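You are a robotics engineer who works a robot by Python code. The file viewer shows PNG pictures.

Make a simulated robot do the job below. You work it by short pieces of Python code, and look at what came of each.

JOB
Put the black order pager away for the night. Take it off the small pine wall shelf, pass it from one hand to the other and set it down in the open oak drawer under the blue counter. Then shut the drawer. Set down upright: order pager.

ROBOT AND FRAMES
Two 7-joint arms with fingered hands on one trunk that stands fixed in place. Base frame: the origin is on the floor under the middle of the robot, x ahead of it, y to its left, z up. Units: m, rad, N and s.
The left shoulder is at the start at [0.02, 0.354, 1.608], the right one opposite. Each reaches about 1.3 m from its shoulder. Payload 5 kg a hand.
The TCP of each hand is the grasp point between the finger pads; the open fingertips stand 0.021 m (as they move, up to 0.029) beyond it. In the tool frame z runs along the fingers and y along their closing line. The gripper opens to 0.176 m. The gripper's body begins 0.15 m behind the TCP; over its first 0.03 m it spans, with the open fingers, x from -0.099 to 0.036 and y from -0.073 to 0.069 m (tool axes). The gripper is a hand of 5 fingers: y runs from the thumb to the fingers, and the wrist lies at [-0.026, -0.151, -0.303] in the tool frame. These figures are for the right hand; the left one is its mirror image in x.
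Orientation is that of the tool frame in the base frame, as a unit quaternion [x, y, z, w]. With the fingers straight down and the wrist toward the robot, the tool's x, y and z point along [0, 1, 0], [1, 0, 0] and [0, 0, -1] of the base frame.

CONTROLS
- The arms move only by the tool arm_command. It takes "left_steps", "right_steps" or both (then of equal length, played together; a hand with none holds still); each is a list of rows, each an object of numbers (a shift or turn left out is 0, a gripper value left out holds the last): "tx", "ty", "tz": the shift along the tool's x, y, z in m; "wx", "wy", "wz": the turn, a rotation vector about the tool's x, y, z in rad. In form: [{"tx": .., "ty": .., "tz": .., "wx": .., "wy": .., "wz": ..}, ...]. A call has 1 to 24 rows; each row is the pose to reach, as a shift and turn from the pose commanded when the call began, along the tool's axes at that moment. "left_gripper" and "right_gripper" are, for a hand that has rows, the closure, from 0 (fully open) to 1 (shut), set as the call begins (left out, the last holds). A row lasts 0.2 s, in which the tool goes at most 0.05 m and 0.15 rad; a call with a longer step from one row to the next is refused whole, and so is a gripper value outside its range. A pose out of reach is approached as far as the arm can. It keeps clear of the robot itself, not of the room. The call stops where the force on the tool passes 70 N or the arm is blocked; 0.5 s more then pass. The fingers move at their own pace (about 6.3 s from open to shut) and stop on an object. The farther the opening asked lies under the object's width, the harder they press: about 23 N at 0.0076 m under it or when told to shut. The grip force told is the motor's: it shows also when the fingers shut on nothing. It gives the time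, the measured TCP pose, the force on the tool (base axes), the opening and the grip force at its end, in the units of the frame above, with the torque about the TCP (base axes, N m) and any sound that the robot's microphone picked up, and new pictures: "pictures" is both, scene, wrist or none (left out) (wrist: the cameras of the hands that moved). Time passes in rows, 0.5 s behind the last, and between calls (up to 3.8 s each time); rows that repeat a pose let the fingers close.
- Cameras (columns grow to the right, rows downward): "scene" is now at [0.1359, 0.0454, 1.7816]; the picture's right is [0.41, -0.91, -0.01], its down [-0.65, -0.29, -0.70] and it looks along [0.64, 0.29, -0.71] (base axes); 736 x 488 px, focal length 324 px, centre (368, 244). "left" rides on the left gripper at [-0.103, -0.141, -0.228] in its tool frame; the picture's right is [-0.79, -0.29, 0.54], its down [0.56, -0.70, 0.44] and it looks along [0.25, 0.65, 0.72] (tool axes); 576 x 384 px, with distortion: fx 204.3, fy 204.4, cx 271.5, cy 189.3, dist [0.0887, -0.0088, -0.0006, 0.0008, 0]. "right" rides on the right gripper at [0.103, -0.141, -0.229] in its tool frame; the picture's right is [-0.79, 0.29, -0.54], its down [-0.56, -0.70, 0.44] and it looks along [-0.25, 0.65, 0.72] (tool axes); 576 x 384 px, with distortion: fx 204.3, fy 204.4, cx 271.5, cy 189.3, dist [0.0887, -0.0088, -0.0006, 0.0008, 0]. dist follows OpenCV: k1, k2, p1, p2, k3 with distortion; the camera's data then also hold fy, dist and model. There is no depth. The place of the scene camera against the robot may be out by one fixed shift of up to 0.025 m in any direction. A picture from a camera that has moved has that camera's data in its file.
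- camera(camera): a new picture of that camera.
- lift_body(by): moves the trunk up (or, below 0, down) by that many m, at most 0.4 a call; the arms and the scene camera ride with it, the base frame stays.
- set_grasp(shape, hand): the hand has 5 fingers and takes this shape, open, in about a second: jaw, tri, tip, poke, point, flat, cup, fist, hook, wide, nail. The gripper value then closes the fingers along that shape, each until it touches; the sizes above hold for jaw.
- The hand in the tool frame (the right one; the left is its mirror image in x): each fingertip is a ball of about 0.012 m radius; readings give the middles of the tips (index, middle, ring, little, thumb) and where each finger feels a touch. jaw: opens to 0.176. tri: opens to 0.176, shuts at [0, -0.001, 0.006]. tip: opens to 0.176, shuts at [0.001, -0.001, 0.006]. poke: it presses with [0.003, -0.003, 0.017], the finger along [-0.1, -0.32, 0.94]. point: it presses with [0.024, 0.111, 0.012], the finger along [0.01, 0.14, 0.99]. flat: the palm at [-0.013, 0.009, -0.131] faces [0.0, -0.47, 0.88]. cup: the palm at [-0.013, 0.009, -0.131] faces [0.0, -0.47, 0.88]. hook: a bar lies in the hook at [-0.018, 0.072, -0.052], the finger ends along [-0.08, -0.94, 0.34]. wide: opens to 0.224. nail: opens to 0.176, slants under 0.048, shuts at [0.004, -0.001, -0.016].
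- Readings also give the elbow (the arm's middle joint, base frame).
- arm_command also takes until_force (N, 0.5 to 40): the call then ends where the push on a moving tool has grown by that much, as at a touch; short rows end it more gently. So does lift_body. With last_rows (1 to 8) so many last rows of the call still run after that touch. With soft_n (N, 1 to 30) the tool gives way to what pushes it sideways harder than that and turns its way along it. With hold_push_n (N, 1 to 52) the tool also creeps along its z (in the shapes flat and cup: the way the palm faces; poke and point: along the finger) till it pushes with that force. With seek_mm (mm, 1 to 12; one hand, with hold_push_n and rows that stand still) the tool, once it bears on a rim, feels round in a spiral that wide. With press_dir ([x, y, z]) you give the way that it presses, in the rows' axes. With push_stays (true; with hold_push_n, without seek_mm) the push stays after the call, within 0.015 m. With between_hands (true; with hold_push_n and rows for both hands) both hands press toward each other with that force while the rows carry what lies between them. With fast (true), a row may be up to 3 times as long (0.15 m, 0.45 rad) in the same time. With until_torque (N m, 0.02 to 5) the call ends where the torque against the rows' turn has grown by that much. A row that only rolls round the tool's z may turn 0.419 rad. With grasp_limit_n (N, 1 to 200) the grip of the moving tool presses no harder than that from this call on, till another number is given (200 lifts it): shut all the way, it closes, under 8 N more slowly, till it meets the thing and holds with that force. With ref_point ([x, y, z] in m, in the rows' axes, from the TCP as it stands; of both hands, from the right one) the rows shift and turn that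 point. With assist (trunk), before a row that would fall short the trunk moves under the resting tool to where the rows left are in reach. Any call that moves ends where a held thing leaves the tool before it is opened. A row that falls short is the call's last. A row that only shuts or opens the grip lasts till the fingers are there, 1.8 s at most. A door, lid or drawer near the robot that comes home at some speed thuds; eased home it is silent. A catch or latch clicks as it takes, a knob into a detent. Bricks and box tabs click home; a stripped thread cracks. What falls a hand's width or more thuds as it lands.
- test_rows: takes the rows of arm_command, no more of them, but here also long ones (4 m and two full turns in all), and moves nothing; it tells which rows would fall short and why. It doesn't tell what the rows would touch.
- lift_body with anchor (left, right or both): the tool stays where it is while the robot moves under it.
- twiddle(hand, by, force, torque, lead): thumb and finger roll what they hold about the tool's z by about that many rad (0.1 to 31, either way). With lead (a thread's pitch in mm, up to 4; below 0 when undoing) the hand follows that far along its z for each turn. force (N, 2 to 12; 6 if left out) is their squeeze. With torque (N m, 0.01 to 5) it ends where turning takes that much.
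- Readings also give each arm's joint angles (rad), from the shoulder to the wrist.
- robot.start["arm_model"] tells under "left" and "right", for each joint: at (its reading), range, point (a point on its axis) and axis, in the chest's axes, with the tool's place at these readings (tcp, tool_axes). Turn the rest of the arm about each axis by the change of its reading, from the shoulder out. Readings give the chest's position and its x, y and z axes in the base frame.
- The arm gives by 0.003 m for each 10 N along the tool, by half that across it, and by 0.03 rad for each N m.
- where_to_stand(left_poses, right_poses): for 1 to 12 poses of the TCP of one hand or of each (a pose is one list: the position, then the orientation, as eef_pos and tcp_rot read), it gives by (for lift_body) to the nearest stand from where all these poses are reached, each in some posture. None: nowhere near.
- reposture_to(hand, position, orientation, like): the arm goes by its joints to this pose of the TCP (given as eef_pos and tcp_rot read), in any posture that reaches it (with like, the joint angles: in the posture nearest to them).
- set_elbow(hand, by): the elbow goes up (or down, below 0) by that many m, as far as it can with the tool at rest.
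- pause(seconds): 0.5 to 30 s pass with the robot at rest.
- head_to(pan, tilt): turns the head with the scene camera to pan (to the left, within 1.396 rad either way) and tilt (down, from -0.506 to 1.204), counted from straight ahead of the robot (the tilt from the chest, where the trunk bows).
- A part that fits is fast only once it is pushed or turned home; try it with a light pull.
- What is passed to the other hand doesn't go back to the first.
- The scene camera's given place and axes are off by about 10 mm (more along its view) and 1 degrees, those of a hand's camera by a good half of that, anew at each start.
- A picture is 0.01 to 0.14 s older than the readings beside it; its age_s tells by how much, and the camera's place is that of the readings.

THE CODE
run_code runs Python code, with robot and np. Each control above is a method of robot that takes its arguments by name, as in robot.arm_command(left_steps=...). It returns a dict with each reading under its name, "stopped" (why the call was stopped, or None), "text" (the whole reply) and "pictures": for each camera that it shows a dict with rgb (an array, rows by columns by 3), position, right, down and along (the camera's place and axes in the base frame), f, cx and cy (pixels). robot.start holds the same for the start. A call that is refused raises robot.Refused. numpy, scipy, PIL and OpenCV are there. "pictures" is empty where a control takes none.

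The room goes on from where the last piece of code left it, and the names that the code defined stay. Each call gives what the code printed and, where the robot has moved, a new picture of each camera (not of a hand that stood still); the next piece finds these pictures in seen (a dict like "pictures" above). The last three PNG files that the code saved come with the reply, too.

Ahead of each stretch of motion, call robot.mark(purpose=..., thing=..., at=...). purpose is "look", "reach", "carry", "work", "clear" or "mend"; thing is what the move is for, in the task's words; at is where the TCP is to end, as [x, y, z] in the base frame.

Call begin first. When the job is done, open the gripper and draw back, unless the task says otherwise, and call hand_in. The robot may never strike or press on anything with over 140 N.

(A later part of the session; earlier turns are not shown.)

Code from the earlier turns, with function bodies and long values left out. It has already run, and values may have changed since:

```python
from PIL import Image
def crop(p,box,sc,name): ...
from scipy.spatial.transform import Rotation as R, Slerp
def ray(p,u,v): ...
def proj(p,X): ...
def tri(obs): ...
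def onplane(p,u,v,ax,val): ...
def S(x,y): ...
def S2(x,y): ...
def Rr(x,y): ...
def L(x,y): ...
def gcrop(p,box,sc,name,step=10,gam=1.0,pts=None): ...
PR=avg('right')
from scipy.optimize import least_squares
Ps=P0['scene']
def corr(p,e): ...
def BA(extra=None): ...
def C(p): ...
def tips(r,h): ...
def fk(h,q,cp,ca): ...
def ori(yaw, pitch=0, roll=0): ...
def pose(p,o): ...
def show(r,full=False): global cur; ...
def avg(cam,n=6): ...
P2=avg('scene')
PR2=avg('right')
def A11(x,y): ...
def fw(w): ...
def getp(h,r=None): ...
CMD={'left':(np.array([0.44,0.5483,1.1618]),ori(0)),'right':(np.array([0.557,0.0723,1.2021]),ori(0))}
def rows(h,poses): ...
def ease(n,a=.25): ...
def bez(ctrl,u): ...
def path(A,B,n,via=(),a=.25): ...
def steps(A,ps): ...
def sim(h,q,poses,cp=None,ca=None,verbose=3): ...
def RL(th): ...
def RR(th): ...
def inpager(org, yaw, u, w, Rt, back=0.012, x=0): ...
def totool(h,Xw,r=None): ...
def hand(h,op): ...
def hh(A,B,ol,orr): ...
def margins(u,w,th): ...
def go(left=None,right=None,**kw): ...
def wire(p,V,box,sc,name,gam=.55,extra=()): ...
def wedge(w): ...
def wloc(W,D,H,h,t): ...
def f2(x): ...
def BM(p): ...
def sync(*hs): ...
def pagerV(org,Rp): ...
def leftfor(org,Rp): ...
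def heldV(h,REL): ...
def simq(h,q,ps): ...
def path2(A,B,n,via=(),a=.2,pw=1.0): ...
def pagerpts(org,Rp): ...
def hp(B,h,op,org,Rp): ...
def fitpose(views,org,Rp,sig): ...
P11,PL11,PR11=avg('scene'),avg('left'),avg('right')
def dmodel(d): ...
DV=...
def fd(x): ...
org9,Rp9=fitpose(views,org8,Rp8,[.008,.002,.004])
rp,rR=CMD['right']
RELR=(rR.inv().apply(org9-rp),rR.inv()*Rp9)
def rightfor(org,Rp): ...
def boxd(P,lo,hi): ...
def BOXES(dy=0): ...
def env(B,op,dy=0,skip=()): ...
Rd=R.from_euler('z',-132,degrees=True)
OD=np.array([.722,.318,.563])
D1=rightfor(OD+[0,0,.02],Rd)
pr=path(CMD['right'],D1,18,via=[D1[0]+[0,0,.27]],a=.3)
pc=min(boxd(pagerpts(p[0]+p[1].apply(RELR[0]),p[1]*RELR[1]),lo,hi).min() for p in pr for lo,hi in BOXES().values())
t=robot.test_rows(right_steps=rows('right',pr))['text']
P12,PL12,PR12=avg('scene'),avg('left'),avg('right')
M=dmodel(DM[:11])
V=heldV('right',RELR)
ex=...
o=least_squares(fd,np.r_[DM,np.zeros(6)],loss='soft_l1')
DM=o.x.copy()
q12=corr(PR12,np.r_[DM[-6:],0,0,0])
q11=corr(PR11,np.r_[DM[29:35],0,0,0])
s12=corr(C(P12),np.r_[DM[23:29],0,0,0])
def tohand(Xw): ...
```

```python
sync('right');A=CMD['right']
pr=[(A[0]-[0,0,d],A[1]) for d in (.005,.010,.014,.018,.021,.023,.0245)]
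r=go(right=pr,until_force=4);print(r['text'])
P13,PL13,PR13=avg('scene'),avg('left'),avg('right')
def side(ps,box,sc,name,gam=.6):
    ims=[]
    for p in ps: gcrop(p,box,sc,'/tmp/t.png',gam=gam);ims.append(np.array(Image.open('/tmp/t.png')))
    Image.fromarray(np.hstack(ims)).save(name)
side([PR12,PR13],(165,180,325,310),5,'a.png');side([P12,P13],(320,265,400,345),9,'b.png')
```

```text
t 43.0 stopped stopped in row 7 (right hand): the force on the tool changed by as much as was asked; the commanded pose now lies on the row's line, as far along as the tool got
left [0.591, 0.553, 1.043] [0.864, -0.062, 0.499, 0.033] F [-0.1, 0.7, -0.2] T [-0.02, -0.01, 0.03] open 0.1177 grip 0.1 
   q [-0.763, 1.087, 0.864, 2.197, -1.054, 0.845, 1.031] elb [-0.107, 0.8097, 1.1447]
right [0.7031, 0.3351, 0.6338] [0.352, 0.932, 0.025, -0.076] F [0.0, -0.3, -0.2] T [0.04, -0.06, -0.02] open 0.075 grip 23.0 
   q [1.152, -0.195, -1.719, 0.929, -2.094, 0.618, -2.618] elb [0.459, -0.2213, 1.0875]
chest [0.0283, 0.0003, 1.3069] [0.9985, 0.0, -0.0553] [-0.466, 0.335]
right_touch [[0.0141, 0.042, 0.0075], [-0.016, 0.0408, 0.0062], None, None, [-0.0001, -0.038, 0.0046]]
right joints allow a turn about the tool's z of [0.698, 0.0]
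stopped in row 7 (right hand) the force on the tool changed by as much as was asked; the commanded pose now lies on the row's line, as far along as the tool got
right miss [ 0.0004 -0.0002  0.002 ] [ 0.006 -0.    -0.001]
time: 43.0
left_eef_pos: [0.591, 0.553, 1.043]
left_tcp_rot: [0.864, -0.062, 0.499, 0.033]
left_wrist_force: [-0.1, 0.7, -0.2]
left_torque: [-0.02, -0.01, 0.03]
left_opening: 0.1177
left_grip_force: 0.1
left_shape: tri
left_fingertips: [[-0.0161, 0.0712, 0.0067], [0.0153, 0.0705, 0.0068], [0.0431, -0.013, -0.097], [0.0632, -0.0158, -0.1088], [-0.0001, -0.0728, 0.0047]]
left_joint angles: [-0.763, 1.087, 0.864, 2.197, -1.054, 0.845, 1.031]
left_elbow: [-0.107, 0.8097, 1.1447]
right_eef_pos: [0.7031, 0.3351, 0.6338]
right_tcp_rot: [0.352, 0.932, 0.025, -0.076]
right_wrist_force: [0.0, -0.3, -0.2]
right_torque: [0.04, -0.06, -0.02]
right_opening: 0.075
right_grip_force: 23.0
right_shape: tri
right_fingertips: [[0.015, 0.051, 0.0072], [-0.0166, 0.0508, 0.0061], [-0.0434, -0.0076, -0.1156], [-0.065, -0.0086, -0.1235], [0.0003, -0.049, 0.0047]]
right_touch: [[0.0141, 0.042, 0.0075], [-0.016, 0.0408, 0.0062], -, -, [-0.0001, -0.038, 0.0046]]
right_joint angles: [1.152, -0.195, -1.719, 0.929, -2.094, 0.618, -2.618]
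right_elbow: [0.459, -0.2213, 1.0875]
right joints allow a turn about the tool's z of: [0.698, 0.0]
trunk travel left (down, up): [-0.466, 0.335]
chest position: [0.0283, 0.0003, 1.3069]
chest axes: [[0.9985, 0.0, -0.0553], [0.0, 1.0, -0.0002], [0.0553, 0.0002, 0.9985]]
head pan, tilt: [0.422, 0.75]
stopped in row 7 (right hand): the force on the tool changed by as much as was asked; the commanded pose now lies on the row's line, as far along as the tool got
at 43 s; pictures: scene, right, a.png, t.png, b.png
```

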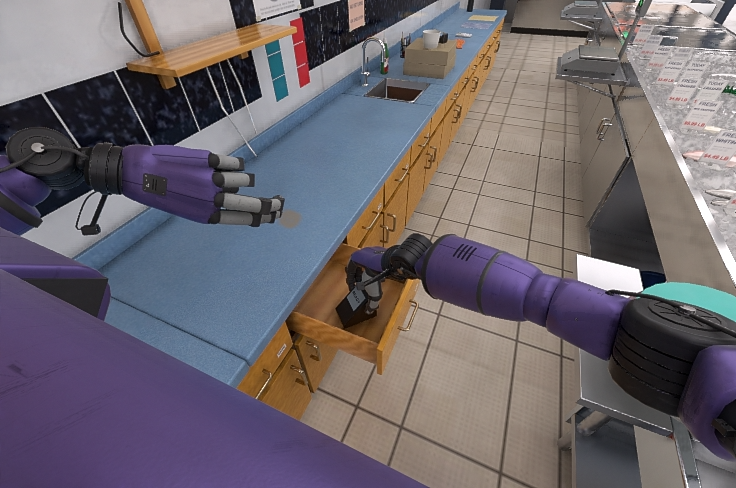

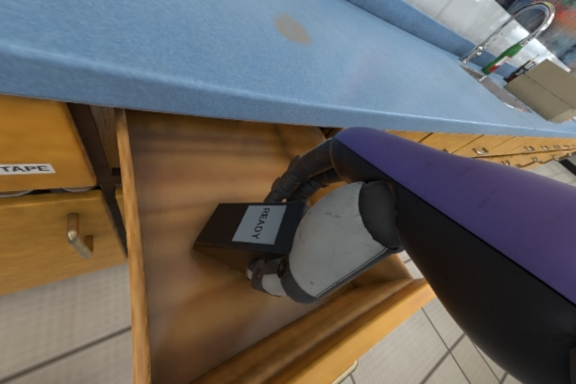

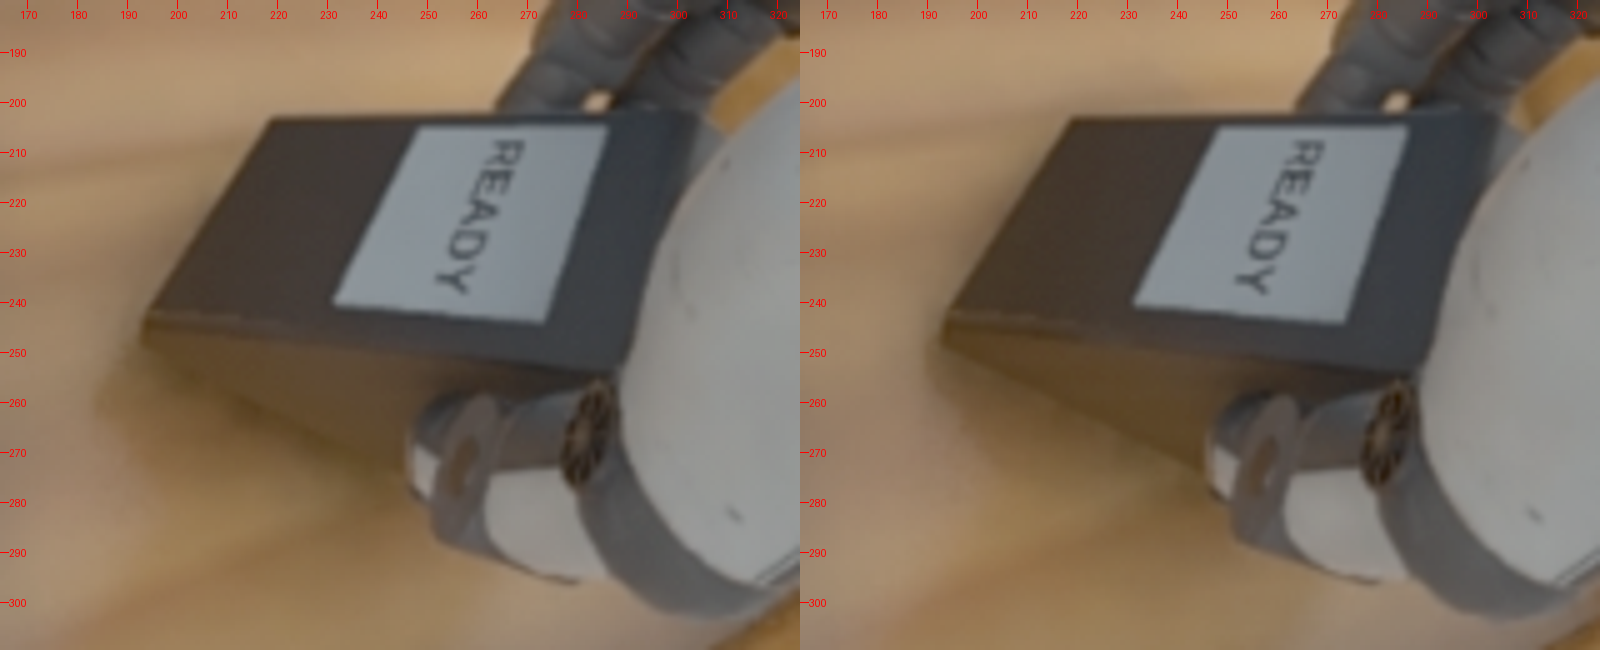

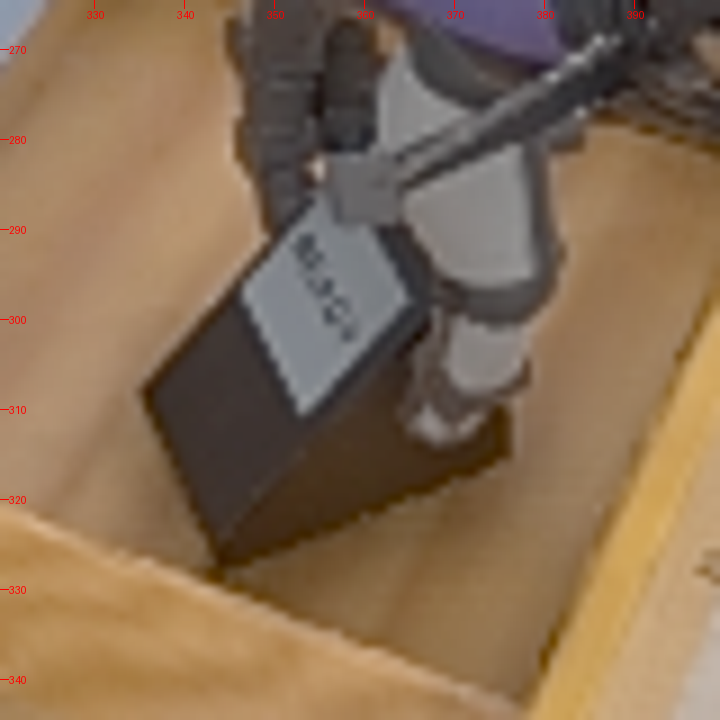

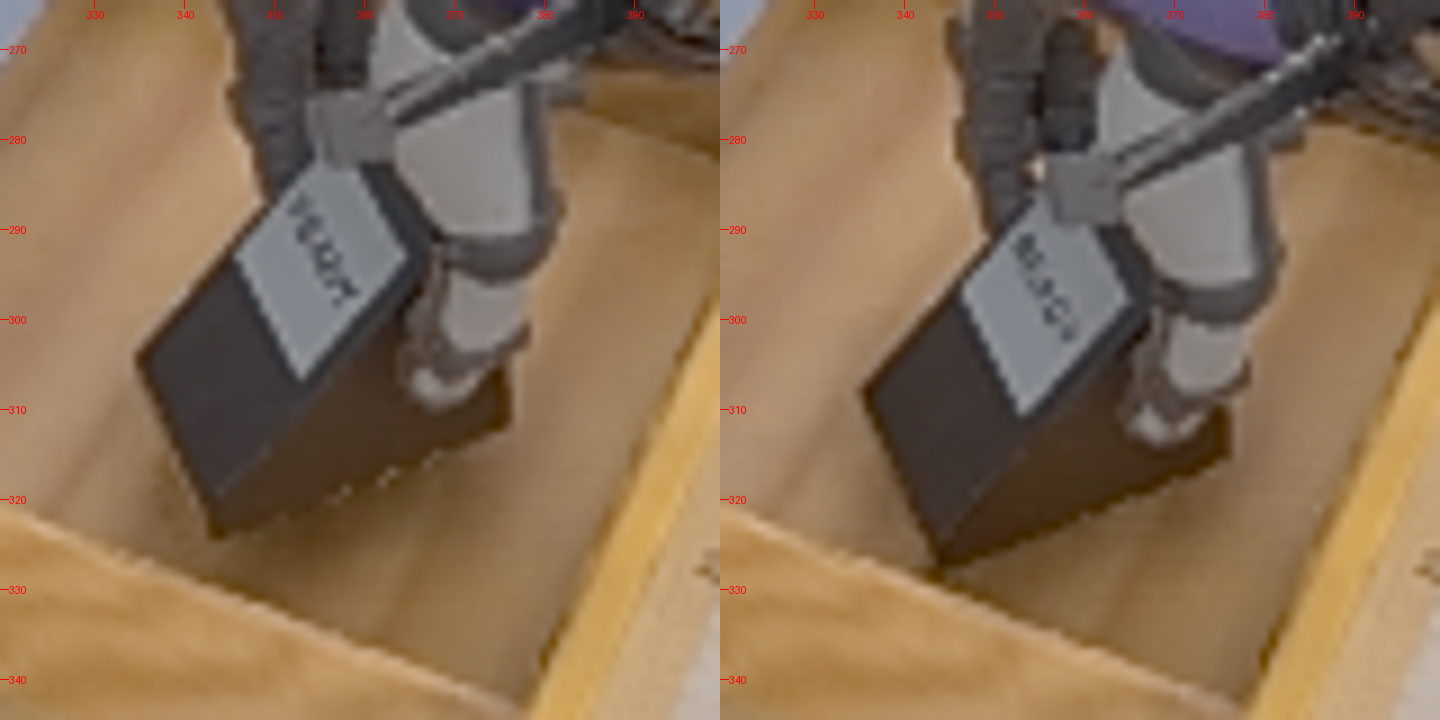

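```python
gcrop(P11,(540,240,736,488),4,'a.png',step=20)
print('table near corner',onplane(C(Ps),531.5,421,2,.74),onplane(C(P11),578,400,2,.74))
print('rim',onplane(C(Ps),603,470,2,.74),onplane(C(P11),690,460,2,.74),onplane(C(PR2),312,375,2,.74))
print('teal',[onplane(C(P11),*u,2,.957) for u in ((633,312),(680,283),(690,380))])
print('case corner',tri([(C(Ps),729.5,388.5),(C(PR2),392,301),(C(PR),335,302.5)]))
sync('right');A=CMD['right']
PV=heldV('right',RELR);orgF=(PV['blb']+PV['brb'])/2;RpF=A[1]*RELR[1]
def hand(h,op):
    y=op/2+.012;k=(.1-y)/.05;zt=.007;caps={}
    for n,x in (('i',-.015),('m',.015)):
        xm=x-.003;pts=[(xm,.054,-.126),(xm,.09-.016*k,-.058+.004*k),(x,y+.002+.012*k,zt-.02+.003*k),(x,y,zt)]
        for j in range(3): caps[n+str(j)]=(pts[j],pts[j+1],[.016,.014,.012][j])
    pts=[(-.008,-.05,-.15),(-.003,-.069+.008*k,-.083),(0,-y+.014-.02*k,-.028+.004*k),(0,-y,zt-.003)]
    for j in range(3): caps['t'+str(j)]=(pts[j],pts[j+1],[.03,.018,.015][j])
    for n,x,dz in (('r',.045,0),('l',.075,-.012)):
        pts=[(x,.054,-.126+dz),(x,.054,-.06+dz),(x,.009,-.056+dz),(x-.003,-.014,-.09+dz)]
        for j in range(3): caps[n+str(j)]=(pts[j],pts[j+1],.016)
    for j,x in enumerate((-.012,.03,.075)): caps['p'+str(j)]=((x,.045,-.135),(.026+(x-.026)*.5,-.07,-.205),.026)
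    caps['w']=((.026,-.09,-.225),(.026,-.151,-.303),.055);caps['c']=((-.103,-.145,-.235),(.02,-.11,-.25),.025)
    m=np.array([1 if h=='left' else -1,1,1]);P=[];Rad=[];N=[]
    for n,(a,b,r_) in caps.items():
        for t in np.linspace(0,1,8): P.append(m*(np.array(a)*(1-t)+np.array(b)*t));Rad.append(r_);N.append(n)
    return np.array(P),np.array(Rad),N
def pushpose(Rt,yface,op,x=.59,z=.615):
    b,rb,nb=hand('right',op);b=Rt.apply(b);i=(b[:,1]+rb).argmax()
    return np.array([x,yface-rb[i],z])-b[i],Rt
def tealclear(q):
    pts=fk('right',q,np.array(cur['chest position']),cur['chest axes'])[2]+[.012,0,0]
    P=np.array([a*(1-t)+b*t for a,b in ((pts[2],pts[3]),(pts[3],pts[4]),(pts[4],pts[5])) for t in np.linspace(0,1,10)])
    d=np.hypot(np.maximum(np.hypot(P[:,0]-.66,P[:,1]+.425)-.165,0),np.maximum(P[:,2]-.96,0)).min()-.065
    d2=min(boxd(P,(.55,-.45,0),(1.05,-.25,.745)).min(),boxd(P,(-1,-2,0),(.6,-.4,.8)).min())-.065
    return round(float(d),3),round(float(d2),3)
for hd,pt,rl in ((50,25,0),(60,25,0),(55,30,-15),(60,30,-25),(50,30,-25)):
    Rt=ori(hd,pt,rl);S_=pushpose(Rt,.175,.11);E_=pushpose(Rt,.497,.11)
    b,rb,nb=hand('right',.11);yy=Rt.apply(b)[:,1]+rb;lead={n:round(float(max(yy[[i for i,m in enumerate(nb) if m==n]])-yy.max()),3) for n in ('i0','i1','i2','m2')}
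    pr=path(A,S_,8,via=[A[0]+[0,0,.25],S_[0]+[0,-.02,.3]])+path(S_,E_,6);Q=simq('right',cur['right_joint angles'],pr)
    print(hd,pt,rl,lead,env(E_,.11,.298,skip=('front',)),'teal',tealclear(Q[7]),min(tealclear(q) for q in Q),'\n  ',Q[7].round(2),Q[-1].round(2),robot.test_rows(right_steps=rows('right',pr))['text'].split('\n')[0])
```

```text
table near corner [ 0.573  -0.2565  0.74  ] [ 0.5651 -0.2529  0.74  ]
rim [ 0.5228 -0.4381  0.74  ] [ 0.5273 -0.4464  0.74  ] [ 0.4879 -0.4447  0.74  ]
teal [array([ 0.6565, -0.2647,  0.957 ]), array([ 0.774 , -0.3611,  0.957 ]), array([ 0.5435, -0.3303,  0.957 ])]
case corner (array([ 0.8071, -0.6929,  0.8761]), [0.0007, 0.0014, 0.0018])
50 25 0 {'i0': -0.009, 'i1': 0.0, 'i2': -0.002, 'm2': -0.021} (0.018, 'counter', 'i0') teal (0.146, -0.062) (0.038, 0.2) 
   [ 0.17  0.34 -0.92  1.73 -2.86  0.46 -3.  ] [ 0.19 -0.31 -0.85  1.21 -2.86  0.47 -3.  ] right hand would fall short: row 7, 8, 9, 10, 11, 12, 13, 14 (row 7: joint 5, 7 at its end (1 is at the shoulder); short by 0.09 m and 0.07 rad; another posture of the arm reaches the last pose; with assist the robot looks for a place from which the rows are in reach)
60 25 0 {'i0': -0.011, 'i1': 0.0, 'i2': -0.002, 'm2': -0.017} (0.021, 'near', 'i0') teal (0.056, -0.024) (0.001, 0.093) 
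   [ 0.54  0.49 -1.33  1.66 -2.86  0.29 -2.76] [ 0.45 -0.17 -1.14  1.14 -2.86  0.39 -3.  ] right hand would fall short: row 12, 13, 14 (row 12: joint 5, 7 at its end (1 is at the shoulder); short by 0.013 m and 0.017 rad; another posture of the arm reaches the last pose; with assist the robot looks for a place from which the rows are in reach)
55 30 -15 {'i0': -0.007, 'i1': 0.0, 'i2': -0.002, 'm2': -0.019} (0.012, 'near', 'i0') teal (0.15, -0.067) (0.003, 0.144) 
   [ 0.17  0.35 -0.95  1.71 -2.86  0.33 -3.  ] [ 0.2  -0.28 -0.9   1.21 -2.86  0.38 -3.  ] right hand would fall short: row 5, 6, 7, 8, 9, 10, 11, 12, 13, 14 (row 5: joint 5 at its end (1 is at the shoulder); short by 0.009 m and 0.017 rad; another posture of the arm reaches the last pose; with assist the robot looks for a place from which the rows are in reach)
60 30 -25 {'i0': -0.006, 'i1': 0.0, 'i2': -0.002, 'm2': -0.016} (0.008, 'near', 'i0') teal (0.139, -0.066) (0.003, 0.143) 
   [ 0.22  0.39 -1.01  1.71 -2.86  0.31 -3.  ] [ 0.27 -0.23 -0.99  1.23 -2.86  0.39 -3.  ] right hand would fall short: row 6, 7, 8, 9, 10, 11, 12, 13, 14 (row 6: joint 5, 7 at its end (1 is at the shoulder); short by 0.091 m and 0.14 rad; another posture of the arm reaches the last pose; with assist the robot looks for a place from which the rows are in reach)
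50 30 -25 {'i0': -0.001, 'i1': 0.0, 'i2': -0.002, 'm2': -0.019} (0.004, 'near', 'i0') teal (0.208, -0.061) (0.038, 0.198) 
   [ 0.01  0.23 -0.81  1.79 -2.86  0.44 -3.  ] [ 0.1  -0.35 -0.85  1.34 -2.86  0.51 -3.  ] right hand would fall short: row 5, 6, 7, 8, 9, 10, 11, 12, 13, 14 (row 5: joint 5 at its end (1 is at the shoulder); short by 0.05 m and 0.087 rad; another posture of the arm reaches the last pose; with assist the robot looks for a place from which the rows are in reach)
at 43 s; pictures: scene, a.png
```

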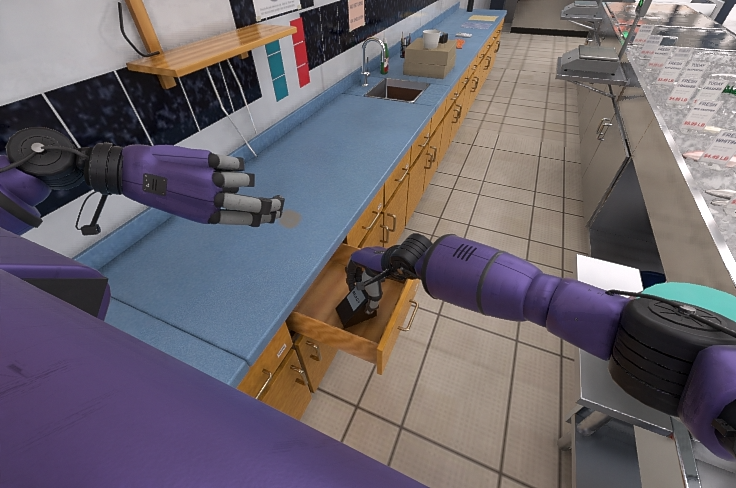

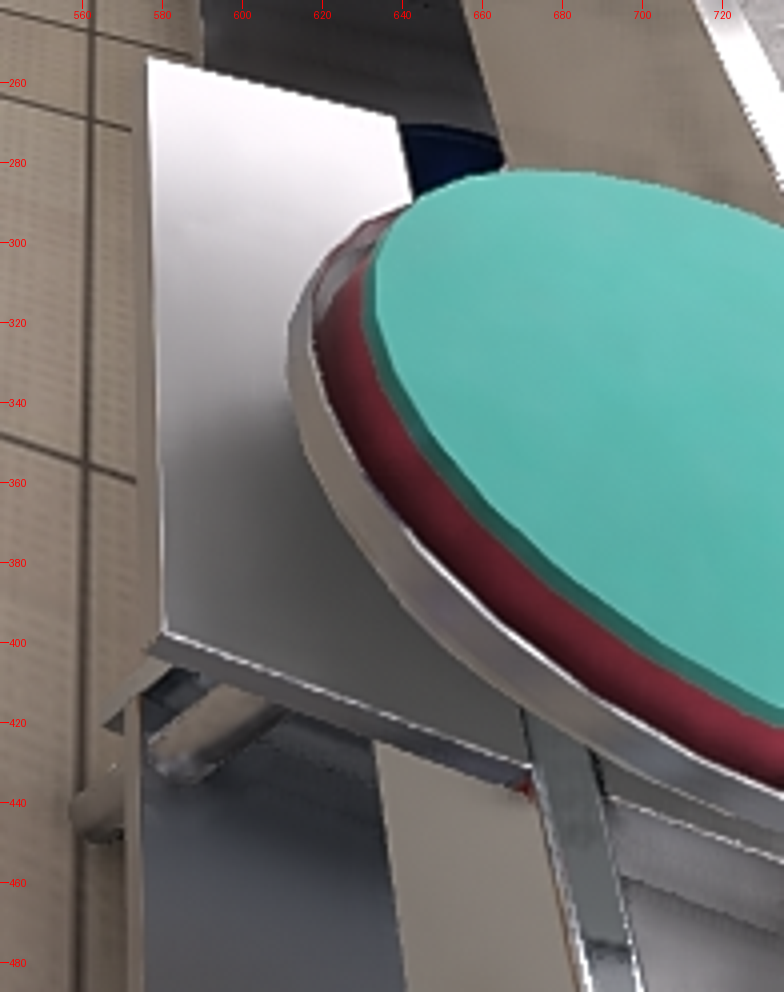

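```python
def flatpose(Rt,yface,x,z,tip=(.015,.183,-.055)):
    return np.array([x,yface-.012,z])-Rt.apply(tip),Rt
for hd,pt,rl,x in ((48,0,8,.62),(48,0,0,.62),(55,0,0,.62),(60,-5,0,.61),(55,-5,-5,.70),(48,-5,0,.70),(65,-5,-8,.60)):
    Rt=ori(hd,pt,rl);S_=flatpose(Rt,.175,x,.655);E_=flatpose(Rt,.497,x,.655)
    pr=path(A,S_,8,via=[A[0]+[0,0,.25],S_[0]+[0,-.02,.3]])+path(S_,E_,6);Q=simq('right',cur['right_joint angles'],pr)
    print(hd,pt,rl,x,round((A[1].inv()*Rt).magnitude(),2),'teal',tealclear(Q[7]),min(tealclear(q) for q in Q),'\n  ',Q[7].round(2),Q[-1].round(2),robot.test_rows(right_steps=rows('right',pr))['text'].split('\n')[0])
print(tealclear(cur['right_joint angles']))
```

```text
48 0 8 0.62 0.02 teal (-0.01, 0.109) (-0.015, 0.116) 
   [ 1.06  0.54 -1.83  1.91 -2.71  0.73 -2.12] [ 1.02 -0.09 -1.78  1.39 -2.62  0.84 -2.08] every row is in reach
48 0 0 0.62 0.16 teal (-0.002, 0.124) (-0.005, 0.125) 
   [ 1.09  0.49 -1.89  1.95 -2.83  0.88 -2.04] [ 1.06 -0.15 -1.85  1.4  -2.68  0.95 -2.03] every row is in reach
55 0 0 0.62 0.2 teal (-0.014, 0.125) (-0.015, 0.138) 
   [ 1.13  0.53 -1.89  1.9  -2.72  0.74 -2.24] [ 1.09 -0.1  -1.84  1.39 -2.59  0.84 -2.2 ] every row is in reach
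60 -5 0 0.61 0.27 teal (-0.003, 0.162) (-0.003, 0.162) 
   [ 1.24  0.5  -1.94  1.89 -2.49  0.73 -2.39] [ 1.2  -0.13 -1.89  1.36 -2.35  0.81 -2.35] every row is in reach
55 -5 -5 0.7 0.28 teal (-0.002, 0.171) (-0.002, 0.171) 
   [ 1.27  0.43 -1.94  1.78 -2.51  0.77 -2.33] [ 1.23 -0.21 -1.91  1.2  -2.34  0.82 -2.34] every row is in reach
48 -5 0 0.7 0.18 teal (-0.003, 0.17) (-0.003, 0.17) 
   [ 1.23  0.43 -1.9   1.8  -2.53  0.81 -2.2 ] [ 1.18 -0.21 -1.87  1.21 -2.37  0.86 -2.21] every row is in reach
65 -5 -8 0.6 0.42 teal (0.008, 0.17) (0.008, 0.17) 
   [ 1.27  0.48 -1.99  1.93 -2.62  0.79 -2.4 ] [ 1.22 -0.15 -1.93  1.39 -2.43  0.86 -2.37] every row is in reach
(0.104, 0.257)
at 43 s; pictures: scene
```

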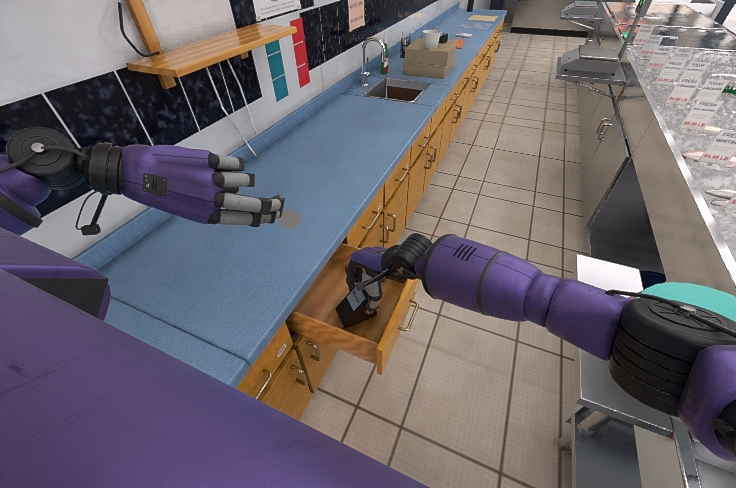

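```python
for hd,pt,rl,x,z in ((48,-20,0,.61,.645),(55,-25,0,.61,.64),(55,-25,-10,.61,.64),(65,-25,-10,.60,.64),(65,-20,-15,.60,.645),(60,-30,-10,.60,.635),(75,-20,-20,.59,.645),(80,-20,-30,.59,.645)):
    Rt=ori(hd,pt,rl);S_=flatpose(Rt,.175,x,z);E_=flatpose(Rt,.497,x,z)
    pr=path(A,S_,8,via=[A[0]+[0,0,.25],S_[0]+[0,-.02,.3]])+path(S_,E_,6);Q=simq('right',cur['right_joint angles'],pr)
    pts=fk('right',Q[7],np.array(cur['chest position']),cur['chest axes'])[2]
    print(hd,pt,rl,x,round((A[1].inv()*Rt).magnitude(),2),'teal',tealclear(Q[7]),min(tealclear(q) for q in Q),'elb',pts[3].round(2),'wr',pts[5].round(2),'dir',Rt.apply([0,.88,.47]).round(2),'\n  ',Q[7].round(2),Q[-1].round(2),robot.test_rows(right_steps=rows('right',pr))['text'].split('\n')[0])
```

```text
48 -20 0 0.61 0.38 teal (0.068, 0.247) (0.068, 0.247) elb [ 0.49 -0.48  1.17] wr [ 0.48 -0.05  1.01] dir [ 0.45  0.5  -0.74] 
   [ 1.35  0.32 -1.94  1.88 -2.22  1.05 -2.19] [ 1.26 -0.32 -1.86  1.2  -2.06  1.09 -2.29] every row is in reach
55 -25 0 0.61 0.48 teal (0.083, 0.269) (0.083, 0.269) elb [ 0.5  -0.46  1.19] wr [ 0.52 -0.03  1.02] dir [ 0.34  0.49 -0.8 ] 
   [ 1.4   0.29 -1.93  1.79 -2.03  1.05 -2.44] [ 1.29 -0.35 -1.84  1.08 -1.89  1.12 -2.56] every row is in reach
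55 -25 -10 0.61 0.55 teal (0.111, 0.292) (0.106, 0.275) elb [ 0.51 -0.42  1.21] wr [0.47 0.   1.02] dir [ 0.46  0.41 -0.79] 
   [ 1.44  0.19 -2.01  1.85 -2.18  1.17 -2.25] [ 1.27 -0.4  -1.85  1.08 -2.07  1.25 -2.46] right hand would fall short: row 14 (row 14: the arm would meet the robot's body; short by 0.024 m and 0.0 rad; no clear posture reaches the last pose from here; it does with the tool turned by [0.157, 0.175, -0.105] rad about the base axes; with assist the robot looks for a place from which the rows are in reach)
65 -25 -10 0.6 0.61 teal (0.107, 0.284) (0.106, 0.275) elb [ 0.51 -0.44  1.22] wr [ 0.49 -0.02  1.02] dir [ 0.38  0.48 -0.79] 
   [ 1.46  0.23 -2.02  1.84 -2.16  1.09 -2.46] [ 1.33 -0.39 -1.91  1.11 -1.98  1.15 -2.62] right hand would fall short: row 14 (row 14: the arm would meet the robot's body; short by 0.004 m and 0.0 rad; the last pose is in reach with the trunk moved by -0.05 m; with assist the robot looks for a place from which the rows are in reach)
65 -20 -15 0.6 0.6 teal (0.094, 0.268) (0.094, 0.268) elb [ 0.51 -0.45  1.21] wr [ 0.45 -0.03  1.  ] dir [ 0.46  0.52 -0.72] 
   [ 1.44  0.25 -2.06  1.92 -2.37  1.1  -2.33] [ 1.33 -0.36 -1.96  1.23 -2.15  1.13 -2.48] every row is in reach
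60 -30 -10 0.6 0.64 teal (0.128, 0.309) (0.107, 0.276) elb [ 0.52 -0.4   1.22] wr [0.49 0.02 1.03] dir [ 0.39  0.38 -0.83] 
   [ 1.47  0.15 -2.    1.8  -2.06  1.19 -2.39] [ 1.23 -0.4  -1.78  0.99 -2.06  1.33 -2.64] right hand would fall short: row 13, 14 (row 13: the arm would meet the robot's body; short by 0.018 m and 0.0 rad; no clear posture reaches the last pose from here; it does with the tool turned by [0.244, 0.035, -0.052] rad about the base axes; with assist the robot looks for a place from which the rows are in reach)
75 -20 -20 0.59 0.74 teal (0.093, 0.261) (0.093, 0.261) elb [ 0.51 -0.45  1.22] wr [ 0.45 -0.05  1.  ] dir [ 0.42  0.58 -0.7 ] 
   [ 1.47  0.26 -2.11  1.94 -2.46  1.05 -2.44] [ 1.36 -0.35 -2.    1.28 -2.2   1.07 -2.58] every row is in reach
80 -20 -30 0.59 0.89 teal (0.094, 0.258) (0.094, 0.258) elb [ 0.51 -0.43  1.22] wr [ 0.41 -0.05  0.98] dir [ 0.48  0.59 -0.64] 
   [ 1.48  0.21 -2.19  1.99 -2.67  1.14 -2.38] [ 1.36 -0.37 -2.07  1.33 -2.37  1.12 -2.53] every row is in reach
at 43 s; pictures: scene
```

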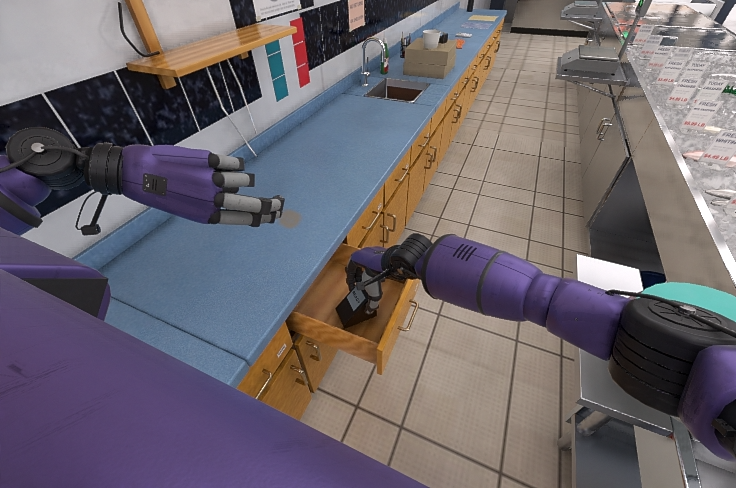

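```python
RS=ori(63,-28,-8);RE=ori(63,-12,-4)
S_=flatpose(RS,.155,.62,.658);E_=flatpose(RE,.497,.62,.655)
us=ease(18,.25);w=(A[1].inv()*RS).as_rotvec()
pr=[(bez([A[0],A[0]+[0,0,.2],S_[0]+[.02,.03,.16],S_[0]],u),A[1]*R.from_rotvec(w*max(0,(u-.2)/.8))) for u in us]
print(S_[0],steps(A,pr));cl=[(hp(p,'right',.118,orgF,RpF)[0],env(p,.118)[0]) for p in pr];print(cl)
Q=simq('right',cur['right_joint angles'],pr+path(S_,E_,6));print(min(tealclear(q) for q in Q),Q[17],Q[-1],min(hh(getp('left'),p,.12,.12) for p in pr+path(S_,E_,6)))
t=robot.test_rows(right_steps=rows('right',pr+path(S_,E_,6)))['text'];print(t)
if t.startswith('every') and min(c[1] for c in cl)>.03 and min(c[0] for c in cl)>.003 and steps(A,pr)[0]<.05:
    robot.mark(purpose='clear',thing='black order pager',at=S_[0].tolist())
    r=go(right=[A],right_gripper=0.33)
    if r['stopped'] is None and r['right_opening']>.11:
        robot.mark(purpose='reach',thing='oak drawer',at=S_[0].tolist())
        r=go(right=pr)
```

```text
[ 0.5435 -0.0284  0.6971] (np.float64(0.042110303836316525), 0.05715753918976772)
[(0.01, 0.035), (0.012, 0.039), (0.018, 0.036), (0.011, 0.029), (0.033, 0.03), (0.056, 0.052), (0.075, 0.076), (0.09, 0.075), (0.111, 0.076), (0.139, 0.076), (0.164, 0.081), (0.189, 0.093), (0.213, 0.104), (0.226, 0.115), (0.233, 0.115), (0.237, 0.115), (0.239, 0.115), (0.239, 0.115)]
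(0.097, 0.256) [ 1.5324  0.2321 -2.0252  1.813  -2.0023  1.082  -2.5061] [ 1.3102 -0.2213 -1.9426  1.2798 -2.1237  0.8738 -2.484 ] (0.1857, 'i1', 'w')
every row is in reach
right fingertips at the last pose, as now bent (base frame): [[0.557, 0.358, 0.62], [0.584, 0.344, 0.624], [0.587, 0.308, 0.756], [0.605, 0.299, 0.766], [0.524, 0.266, 0.645]]
at 43 s; pictures: scene
```

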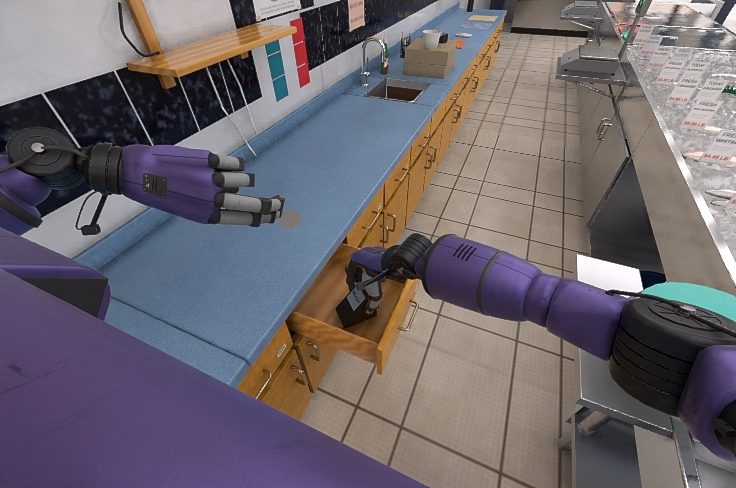

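```python
ctrl=[A[0],A[0]+[0,0,.10],A[0]+[0,0,.20],S_[0]+[.03,.06,.12],S_[0]]
uu=np.linspace(0,1,200);PP=np.array([bez(ctrl,u) for u in uu]);ss=np.r_[0,np.cumsum(np.linalg.norm(np.diff(PP,axis=0),axis=1))];ss/=ss[-1]
pr=[(bez(ctrl,np.interp(u,ss,uu)),A[1]*R.from_rotvec(w*max(0,(u-.15)/.85))) for u in us]
print(steps(A,pr));cl=[(hp(p,'right',.118,orgF,RpF)[0],env(p,.118)[0]) for p in pr];print(cl)
t=robot.test_rows(right_steps=rows('right',pr+path(S_,E_,6)))['text'];print(t)
if t.startswith('every') and min(c[1] for c in cl)>.03 and min(c[0] for c in cl)>.003 and steps(A,pr)[0]<.05:
    robot.mark(purpose='clear',thing='black order pager',at=A[0].tolist())
    r=go(right=[A],right_gripper=0.33)
    if r['stopped'] is None and r['right_opening']>.11:
        robot.mark(purpose='reach',thing='oak drawer',at=S_[0].tolist())
        r=go(right=pr)
```

```text
(np.float64(0.038603947066492866), 0.05379533100213436)
[(0.01, 0.034), (0.011, 0.04), (0.018, 0.039), (0.019, 0.039), (0.035, 0.042), (0.057, 0.057), (0.071, 0.075), (0.079, 0.076), (0.09, 0.065), (0.11, 0.061), (0.132, 0.056), (0.157, 0.064), (0.184, 0.078), (0.205, 0.096), (0.221, 0.104), (0.232, 0.11), (0.238, 0.114), (0.239, 0.115)]
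every row is in reach
right fingertips at the last pose, as now bent (base frame): [[0.557, 0.358, 0.62], [0.584, 0.344, 0.624], [0.587, 0.308, 0.756], [0.605, 0.299, 0.766], [0.524, 0.266, 0.645]]
t 45.4 stopped None
left [0.591, 0.553, 1.043] [0.864, -0.062, 0.499, 0.033] F [-0.3, -0.4, 0.7] T [-0.02, -0.02, -0.03] open 0.1177 grip 0.0 
   q [-0.764, 1.087, 0.864, 2.197, -1.056, 0.845, 1.033] elb [-0.107, 0.8097, 1.1447]
right [0.7029, 0.3351, 0.6332] [0.351, 0.933, 0.023, -0.076] F [0.7, 0.6, -0.1] T [-0.03, -0.02, -0.01] open 0.1173 grip 0.0 
   q [1.152, -0.197, -1.717, 0.925, -2.087, 0.62, -2.625] elb [0.4589, -0.2204, 1.0856]
chest [0.0283, 0.0004, 1.3069] [0.9985, 0.0, -0.0553] [-0.466, 0.335]
left_mean force [-0.11, -0.18, 0.05]
right_mean force [0.3, -0.1, 0.14]
right joints allow a turn about the tool's z of [0.698, 0.0]
right miss [-0.0002  0.     -0.0006] [-0.004  0.001  0.003]
t 49.4 stopped None
left [0.5907, 0.5529, 1.0427] [0.864, -0.062, 0.499, 0.033] F [-0.8, -0.6, -1.1] T [0.01, 0.02, -0.04] open 0.1177 grip 0.1 
   q [-0.764, 1.086, 0.862, 2.197, -1.056, 0.843, 1.031] elb [-0.1041, 0.8084, 1.1478]
right [0.5399, -0.0268, 0.698] [0.242, 0.937, -0.253, 0.007] F [0.3, 0.4, 0.0] T [-0.03, 0.07, -0.02] open 0.1178 grip 0.0 
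   q [1.398, 0.255, -1.892, 1.815, -2.098, 1.215, -2.539] elb [0.5071, -0.4478, 1.19]
chest [0.028, 0.0005, 1.3096] [0.9985, 0.0, -0.055] [-0.466, 0.335]
right joints allow a turn about the tool's z of [2.094, -0.349]
right miss [-0.0036  0.0016  0.0009] [-0.004  0.006 -0.001]
at 49 s; pictures: scene, right
```

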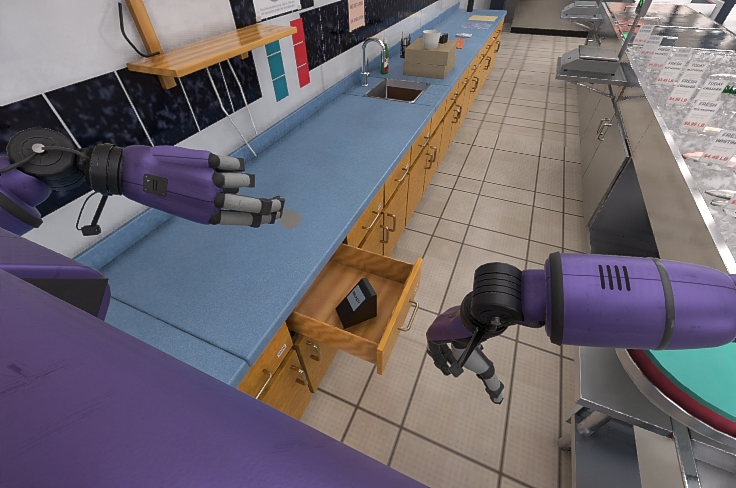

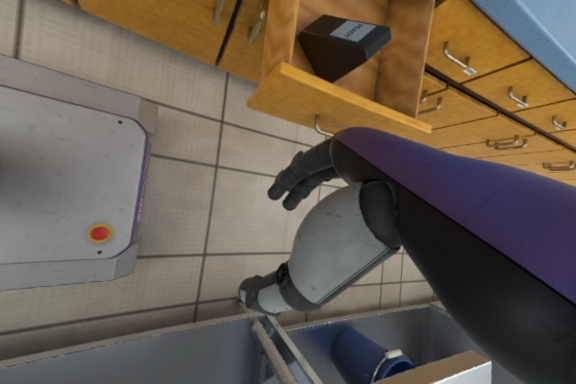

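```python
show(robot.set_grasp(shape='flat',hand='right'));print(cur['right_fingertips']);print(tips(cur,'right'))
P14,PL14,PR14=avg('scene'),avg('left'),avg('right')
wire(corr(C(P14),np.r_[DM[23:29],0,0,0]),PV,(280,235,500,400),5,'a.png',extra=list(tips(cur,'right')),gam=.7)
wire(PR14,PV,(230,0,450,200),5,'b.png',extra=list(tips(cur,'right'))+list(dmodel(DM[:11]).values()),gam=.7)
```

```text
t 50.3 stopped None
left [0.5908, 0.5527, 1.0428] [0.864, -0.062, 0.499, 0.033] F [0.0, -0.4, 0.0] T [0.03, 0.01, 0.02] open 0.1177 grip 0.1 
   q [-0.764, 1.086, 0.86, 2.197, -1.056, 0.843, 1.031] elb [-0.1041, 0.8084, 1.1478]
right [0.5404, -0.0273, 0.6978] [0.244, 0.936, -0.251, 0.009] F [0.8, 1.2, 0.5] T [0.1, -0.06, 0.0] open 0.168 grip 0.1 
   q [1.398, 0.258, -1.89, 1.819, -2.103, 1.215, -2.532] elb [0.5076, -0.4465, 1.1913]
chest [0.0281, 0.0004, 1.3096] [0.9985, 0.0, -0.055] [-0.466, 0.335]
[[0.02, 0.1652, -0.0389], [-0.02, 0.1834, -0.0307], [-0.0565, 0.1627, -0.0332], [-0.0968, 0.1227, -0.0527], [0.0802, 0.0953, -0.0814]]
[[0.6032 0.1249 0.652 ]
 [0.646  0.1166 0.6419]
 [0.6688 0.0857 0.6589]
 [0.6879 0.0465 0.7002]
 [0.5224 0.1196 0.7133]]
at 50 s; pictures: scene, right, a.png, b.png
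```

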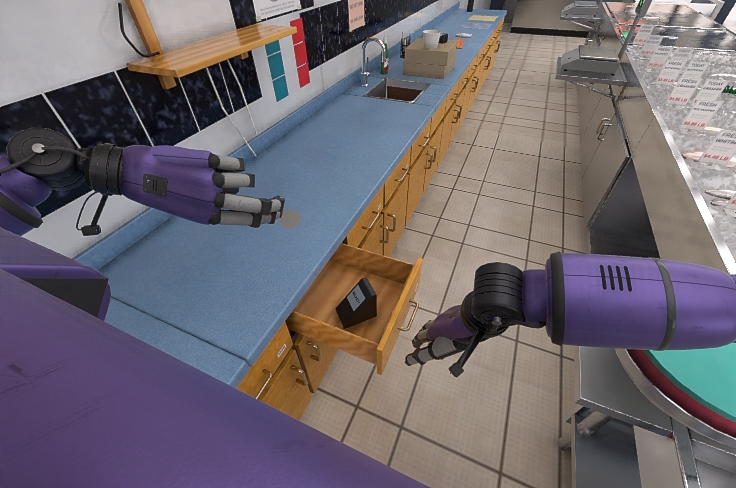

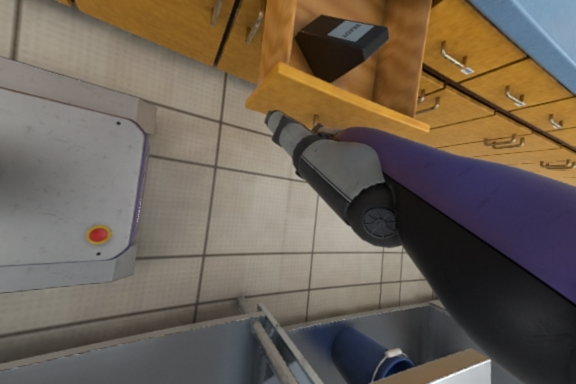

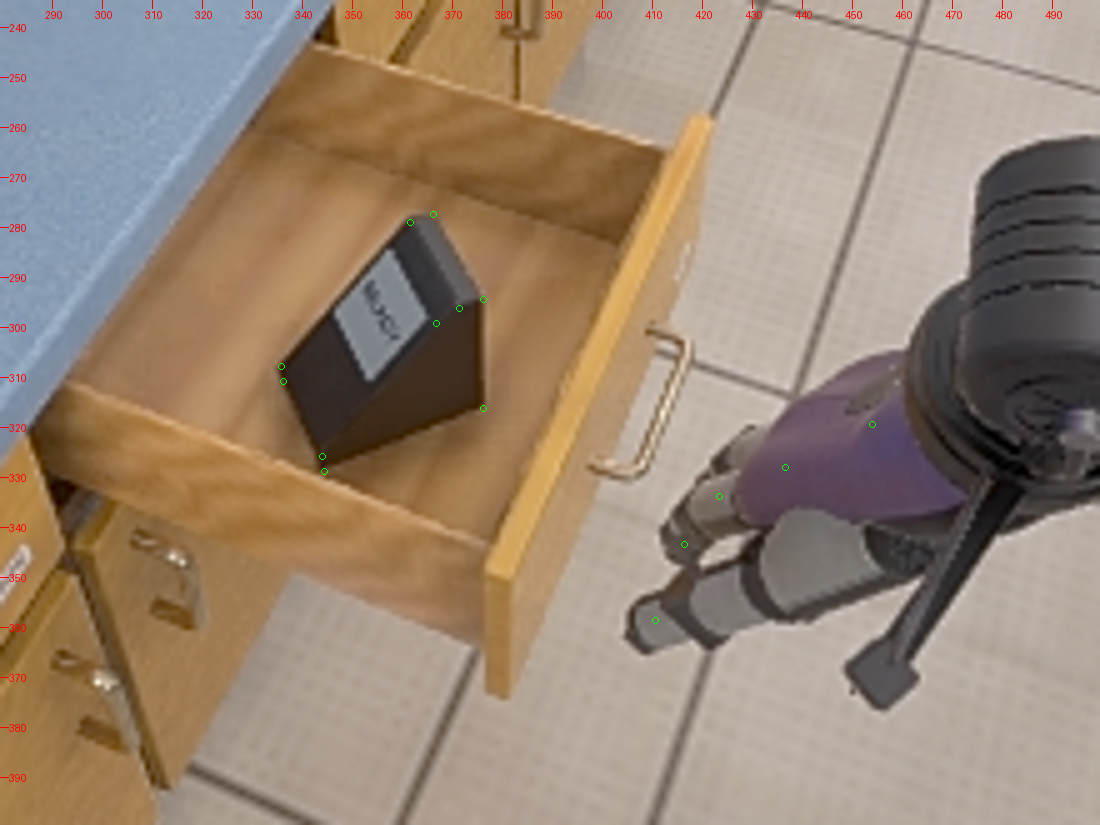

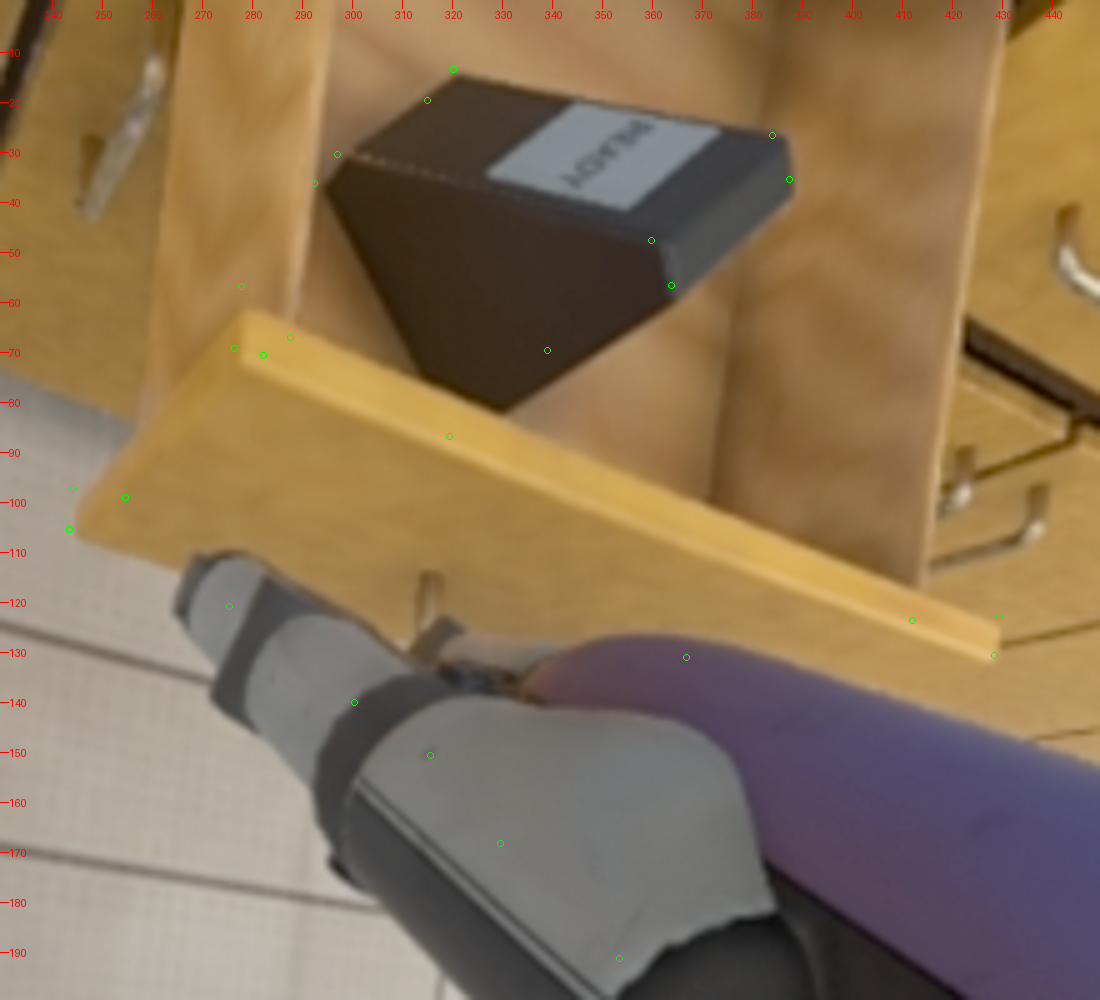

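```python
sync('right');A=CMD['right'];FT=np.array(cur['right_fingertips']);TIP=FT[0]
RE=ori(73,-11,-5);print('tips rel. index at end',RE.apply(FT-TIP))
t0=A[0]+A[1].apply(TIP);w=(A[1].inv()*RE).as_rotvec()
dy=np.array([.008,.015,.016,.012,.008,.007,.008,.012,.017,.021,.023,.023,.023,.023,.021,.017,.012,.007]);ys=t0[1]+np.cumsum(dy)
pr=[]
for y in ys:
    f=min(1,(y-t0[1])/.24);g=min(1,(y-t0[1])/.04);Rt=A[1]*R.from_rotvec(w*f)
    pr.append((np.array([t0[0]+.004*g,y,t0[2]+(.661-t0[2])*g])-Rt.apply(TIP),Rt))
END=(np.array([t0[0]+.004,.503-.012,.661])-RE.apply(TIP),RE)
print(ys[-1],steps(A,pr),END[0]+RE.apply(FT))
Q=simq('right',cur['right_joint angles'],pr+[END]);tc=min(tealclear(q) for q in Q);print(tealclear(cur['right_joint angles']),tc,Q[-1])
t=robot.test_rows(right_steps=rows('right',pr+[END]))['text'];print(t)
if t.startswith('every') and tc[0]>.06:
    robot.mark(purpose='work',thing='oak drawer',at=END[0].tolist())
    r=go(right=pr);print(r['right_fingertips'],tips(r,'right'))
    P15,PR15=avg('scene'),avg('right')
    trav=tips(r,'right')[:2,1].max()+.012-.199;print('travel',trav)
    ex=[np.array(v)+[0,trav,0] for k,v in dmodel(DM[:11]).items() if k[0] in 'io']
    wire(corr(C(P15),np.r_[DM[23:29],0,0,0]),{k:v+[0,trav,0] for k,v in PV.items()},(260,220,420,380),6,'a.png',extra=ex,gam=.6)
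```

```text
tips rel. index at end [[ 0.      0.      0.    ]
 [ 0.0438  0.0036 -0.008 ]
 [ 0.0723 -0.0258  0.0016]
 [ 0.098  -0.0708  0.0318]
 [-0.0796 -0.0389  0.0496]]
0.39789091511684027 (np.float64(0.023000319776058684), 0.03523652369251782) [[0.6072 0.491  0.661 ]
 [0.651  0.4946 0.653 ]
 [0.6795 0.4652 0.6626]
 [0.7052 0.4202 0.6928]
 [0.5276 0.4521 0.7106]]
(0.104, 0.287) (0.108, 0.293) [ 1.3551 -0.2477 -1.9673  1.1901 -1.9533  0.766  -2.7723]
every row is in reach
right fingertips at the last pose, as now bent (base frame): [[0.608, 0.491, 0.659], [0.651, 0.495, 0.651], [0.681, 0.467, 0.661], [0.706, 0.421, 0.692], [0.529, 0.452, 0.709]]
t 54.4 stopped None
left [0.5907, 0.5528, 1.0427] [0.864, -0.062, 0.499, 0.034] F [-0.2, 0.1, -0.2] T [-0.06, -0.05, -0.02] open 0.1177 grip 0.1 
   q [-0.764, 1.086, 0.86, 2.197, -1.056, 0.843, 1.03] elb [-0.1041, 0.8084, 1.1478]
right [0.5777, 0.2291, 0.6548] [0.152, 0.982, -0.107, 0.028] F [0.1, -1.9, 0.5] T [-0.11, 0.02, -0.07] open 0.0 grip 0.1 
   q [1.216, -0.044, -1.775, 1.407, -2.19, 0.941, -2.794] elb [0.49, -0.2964, 1.1083]
chest [0.028, 0.0005, 1.3095] [0.9985, 0.0, -0.055] [-0.466, 0.335]
right_touch [[0.0295, 0.1842, -0.0434], [-0.0114, 0.1999, -0.0311], None, None, None]
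right joints allow a turn about the tool's z of [1.396, 0.0]
right miss [ 0.0005 -0.0006 -0.0013] [-0.011  0.003 -0.002]
[[0.0213, 0.1701, -0.0453], [-0.019, 0.1852, -0.033], [-0.0574, 0.1715, -0.0423], [-0.0957, 0.1325, -0.0629], [0.0708, 0.0987, -0.0821]] [[0.6082 0.4036 0.6628]
 [0.6515 0.4032 0.6513]
 [0.6836 0.3812 0.6665]
 [0.7078 0.3382 0.6978]
 [0.5385 0.3597 0.7088]]
travel 0.21658286999292758
at 54 s; pictures: scene, right, a.png
```

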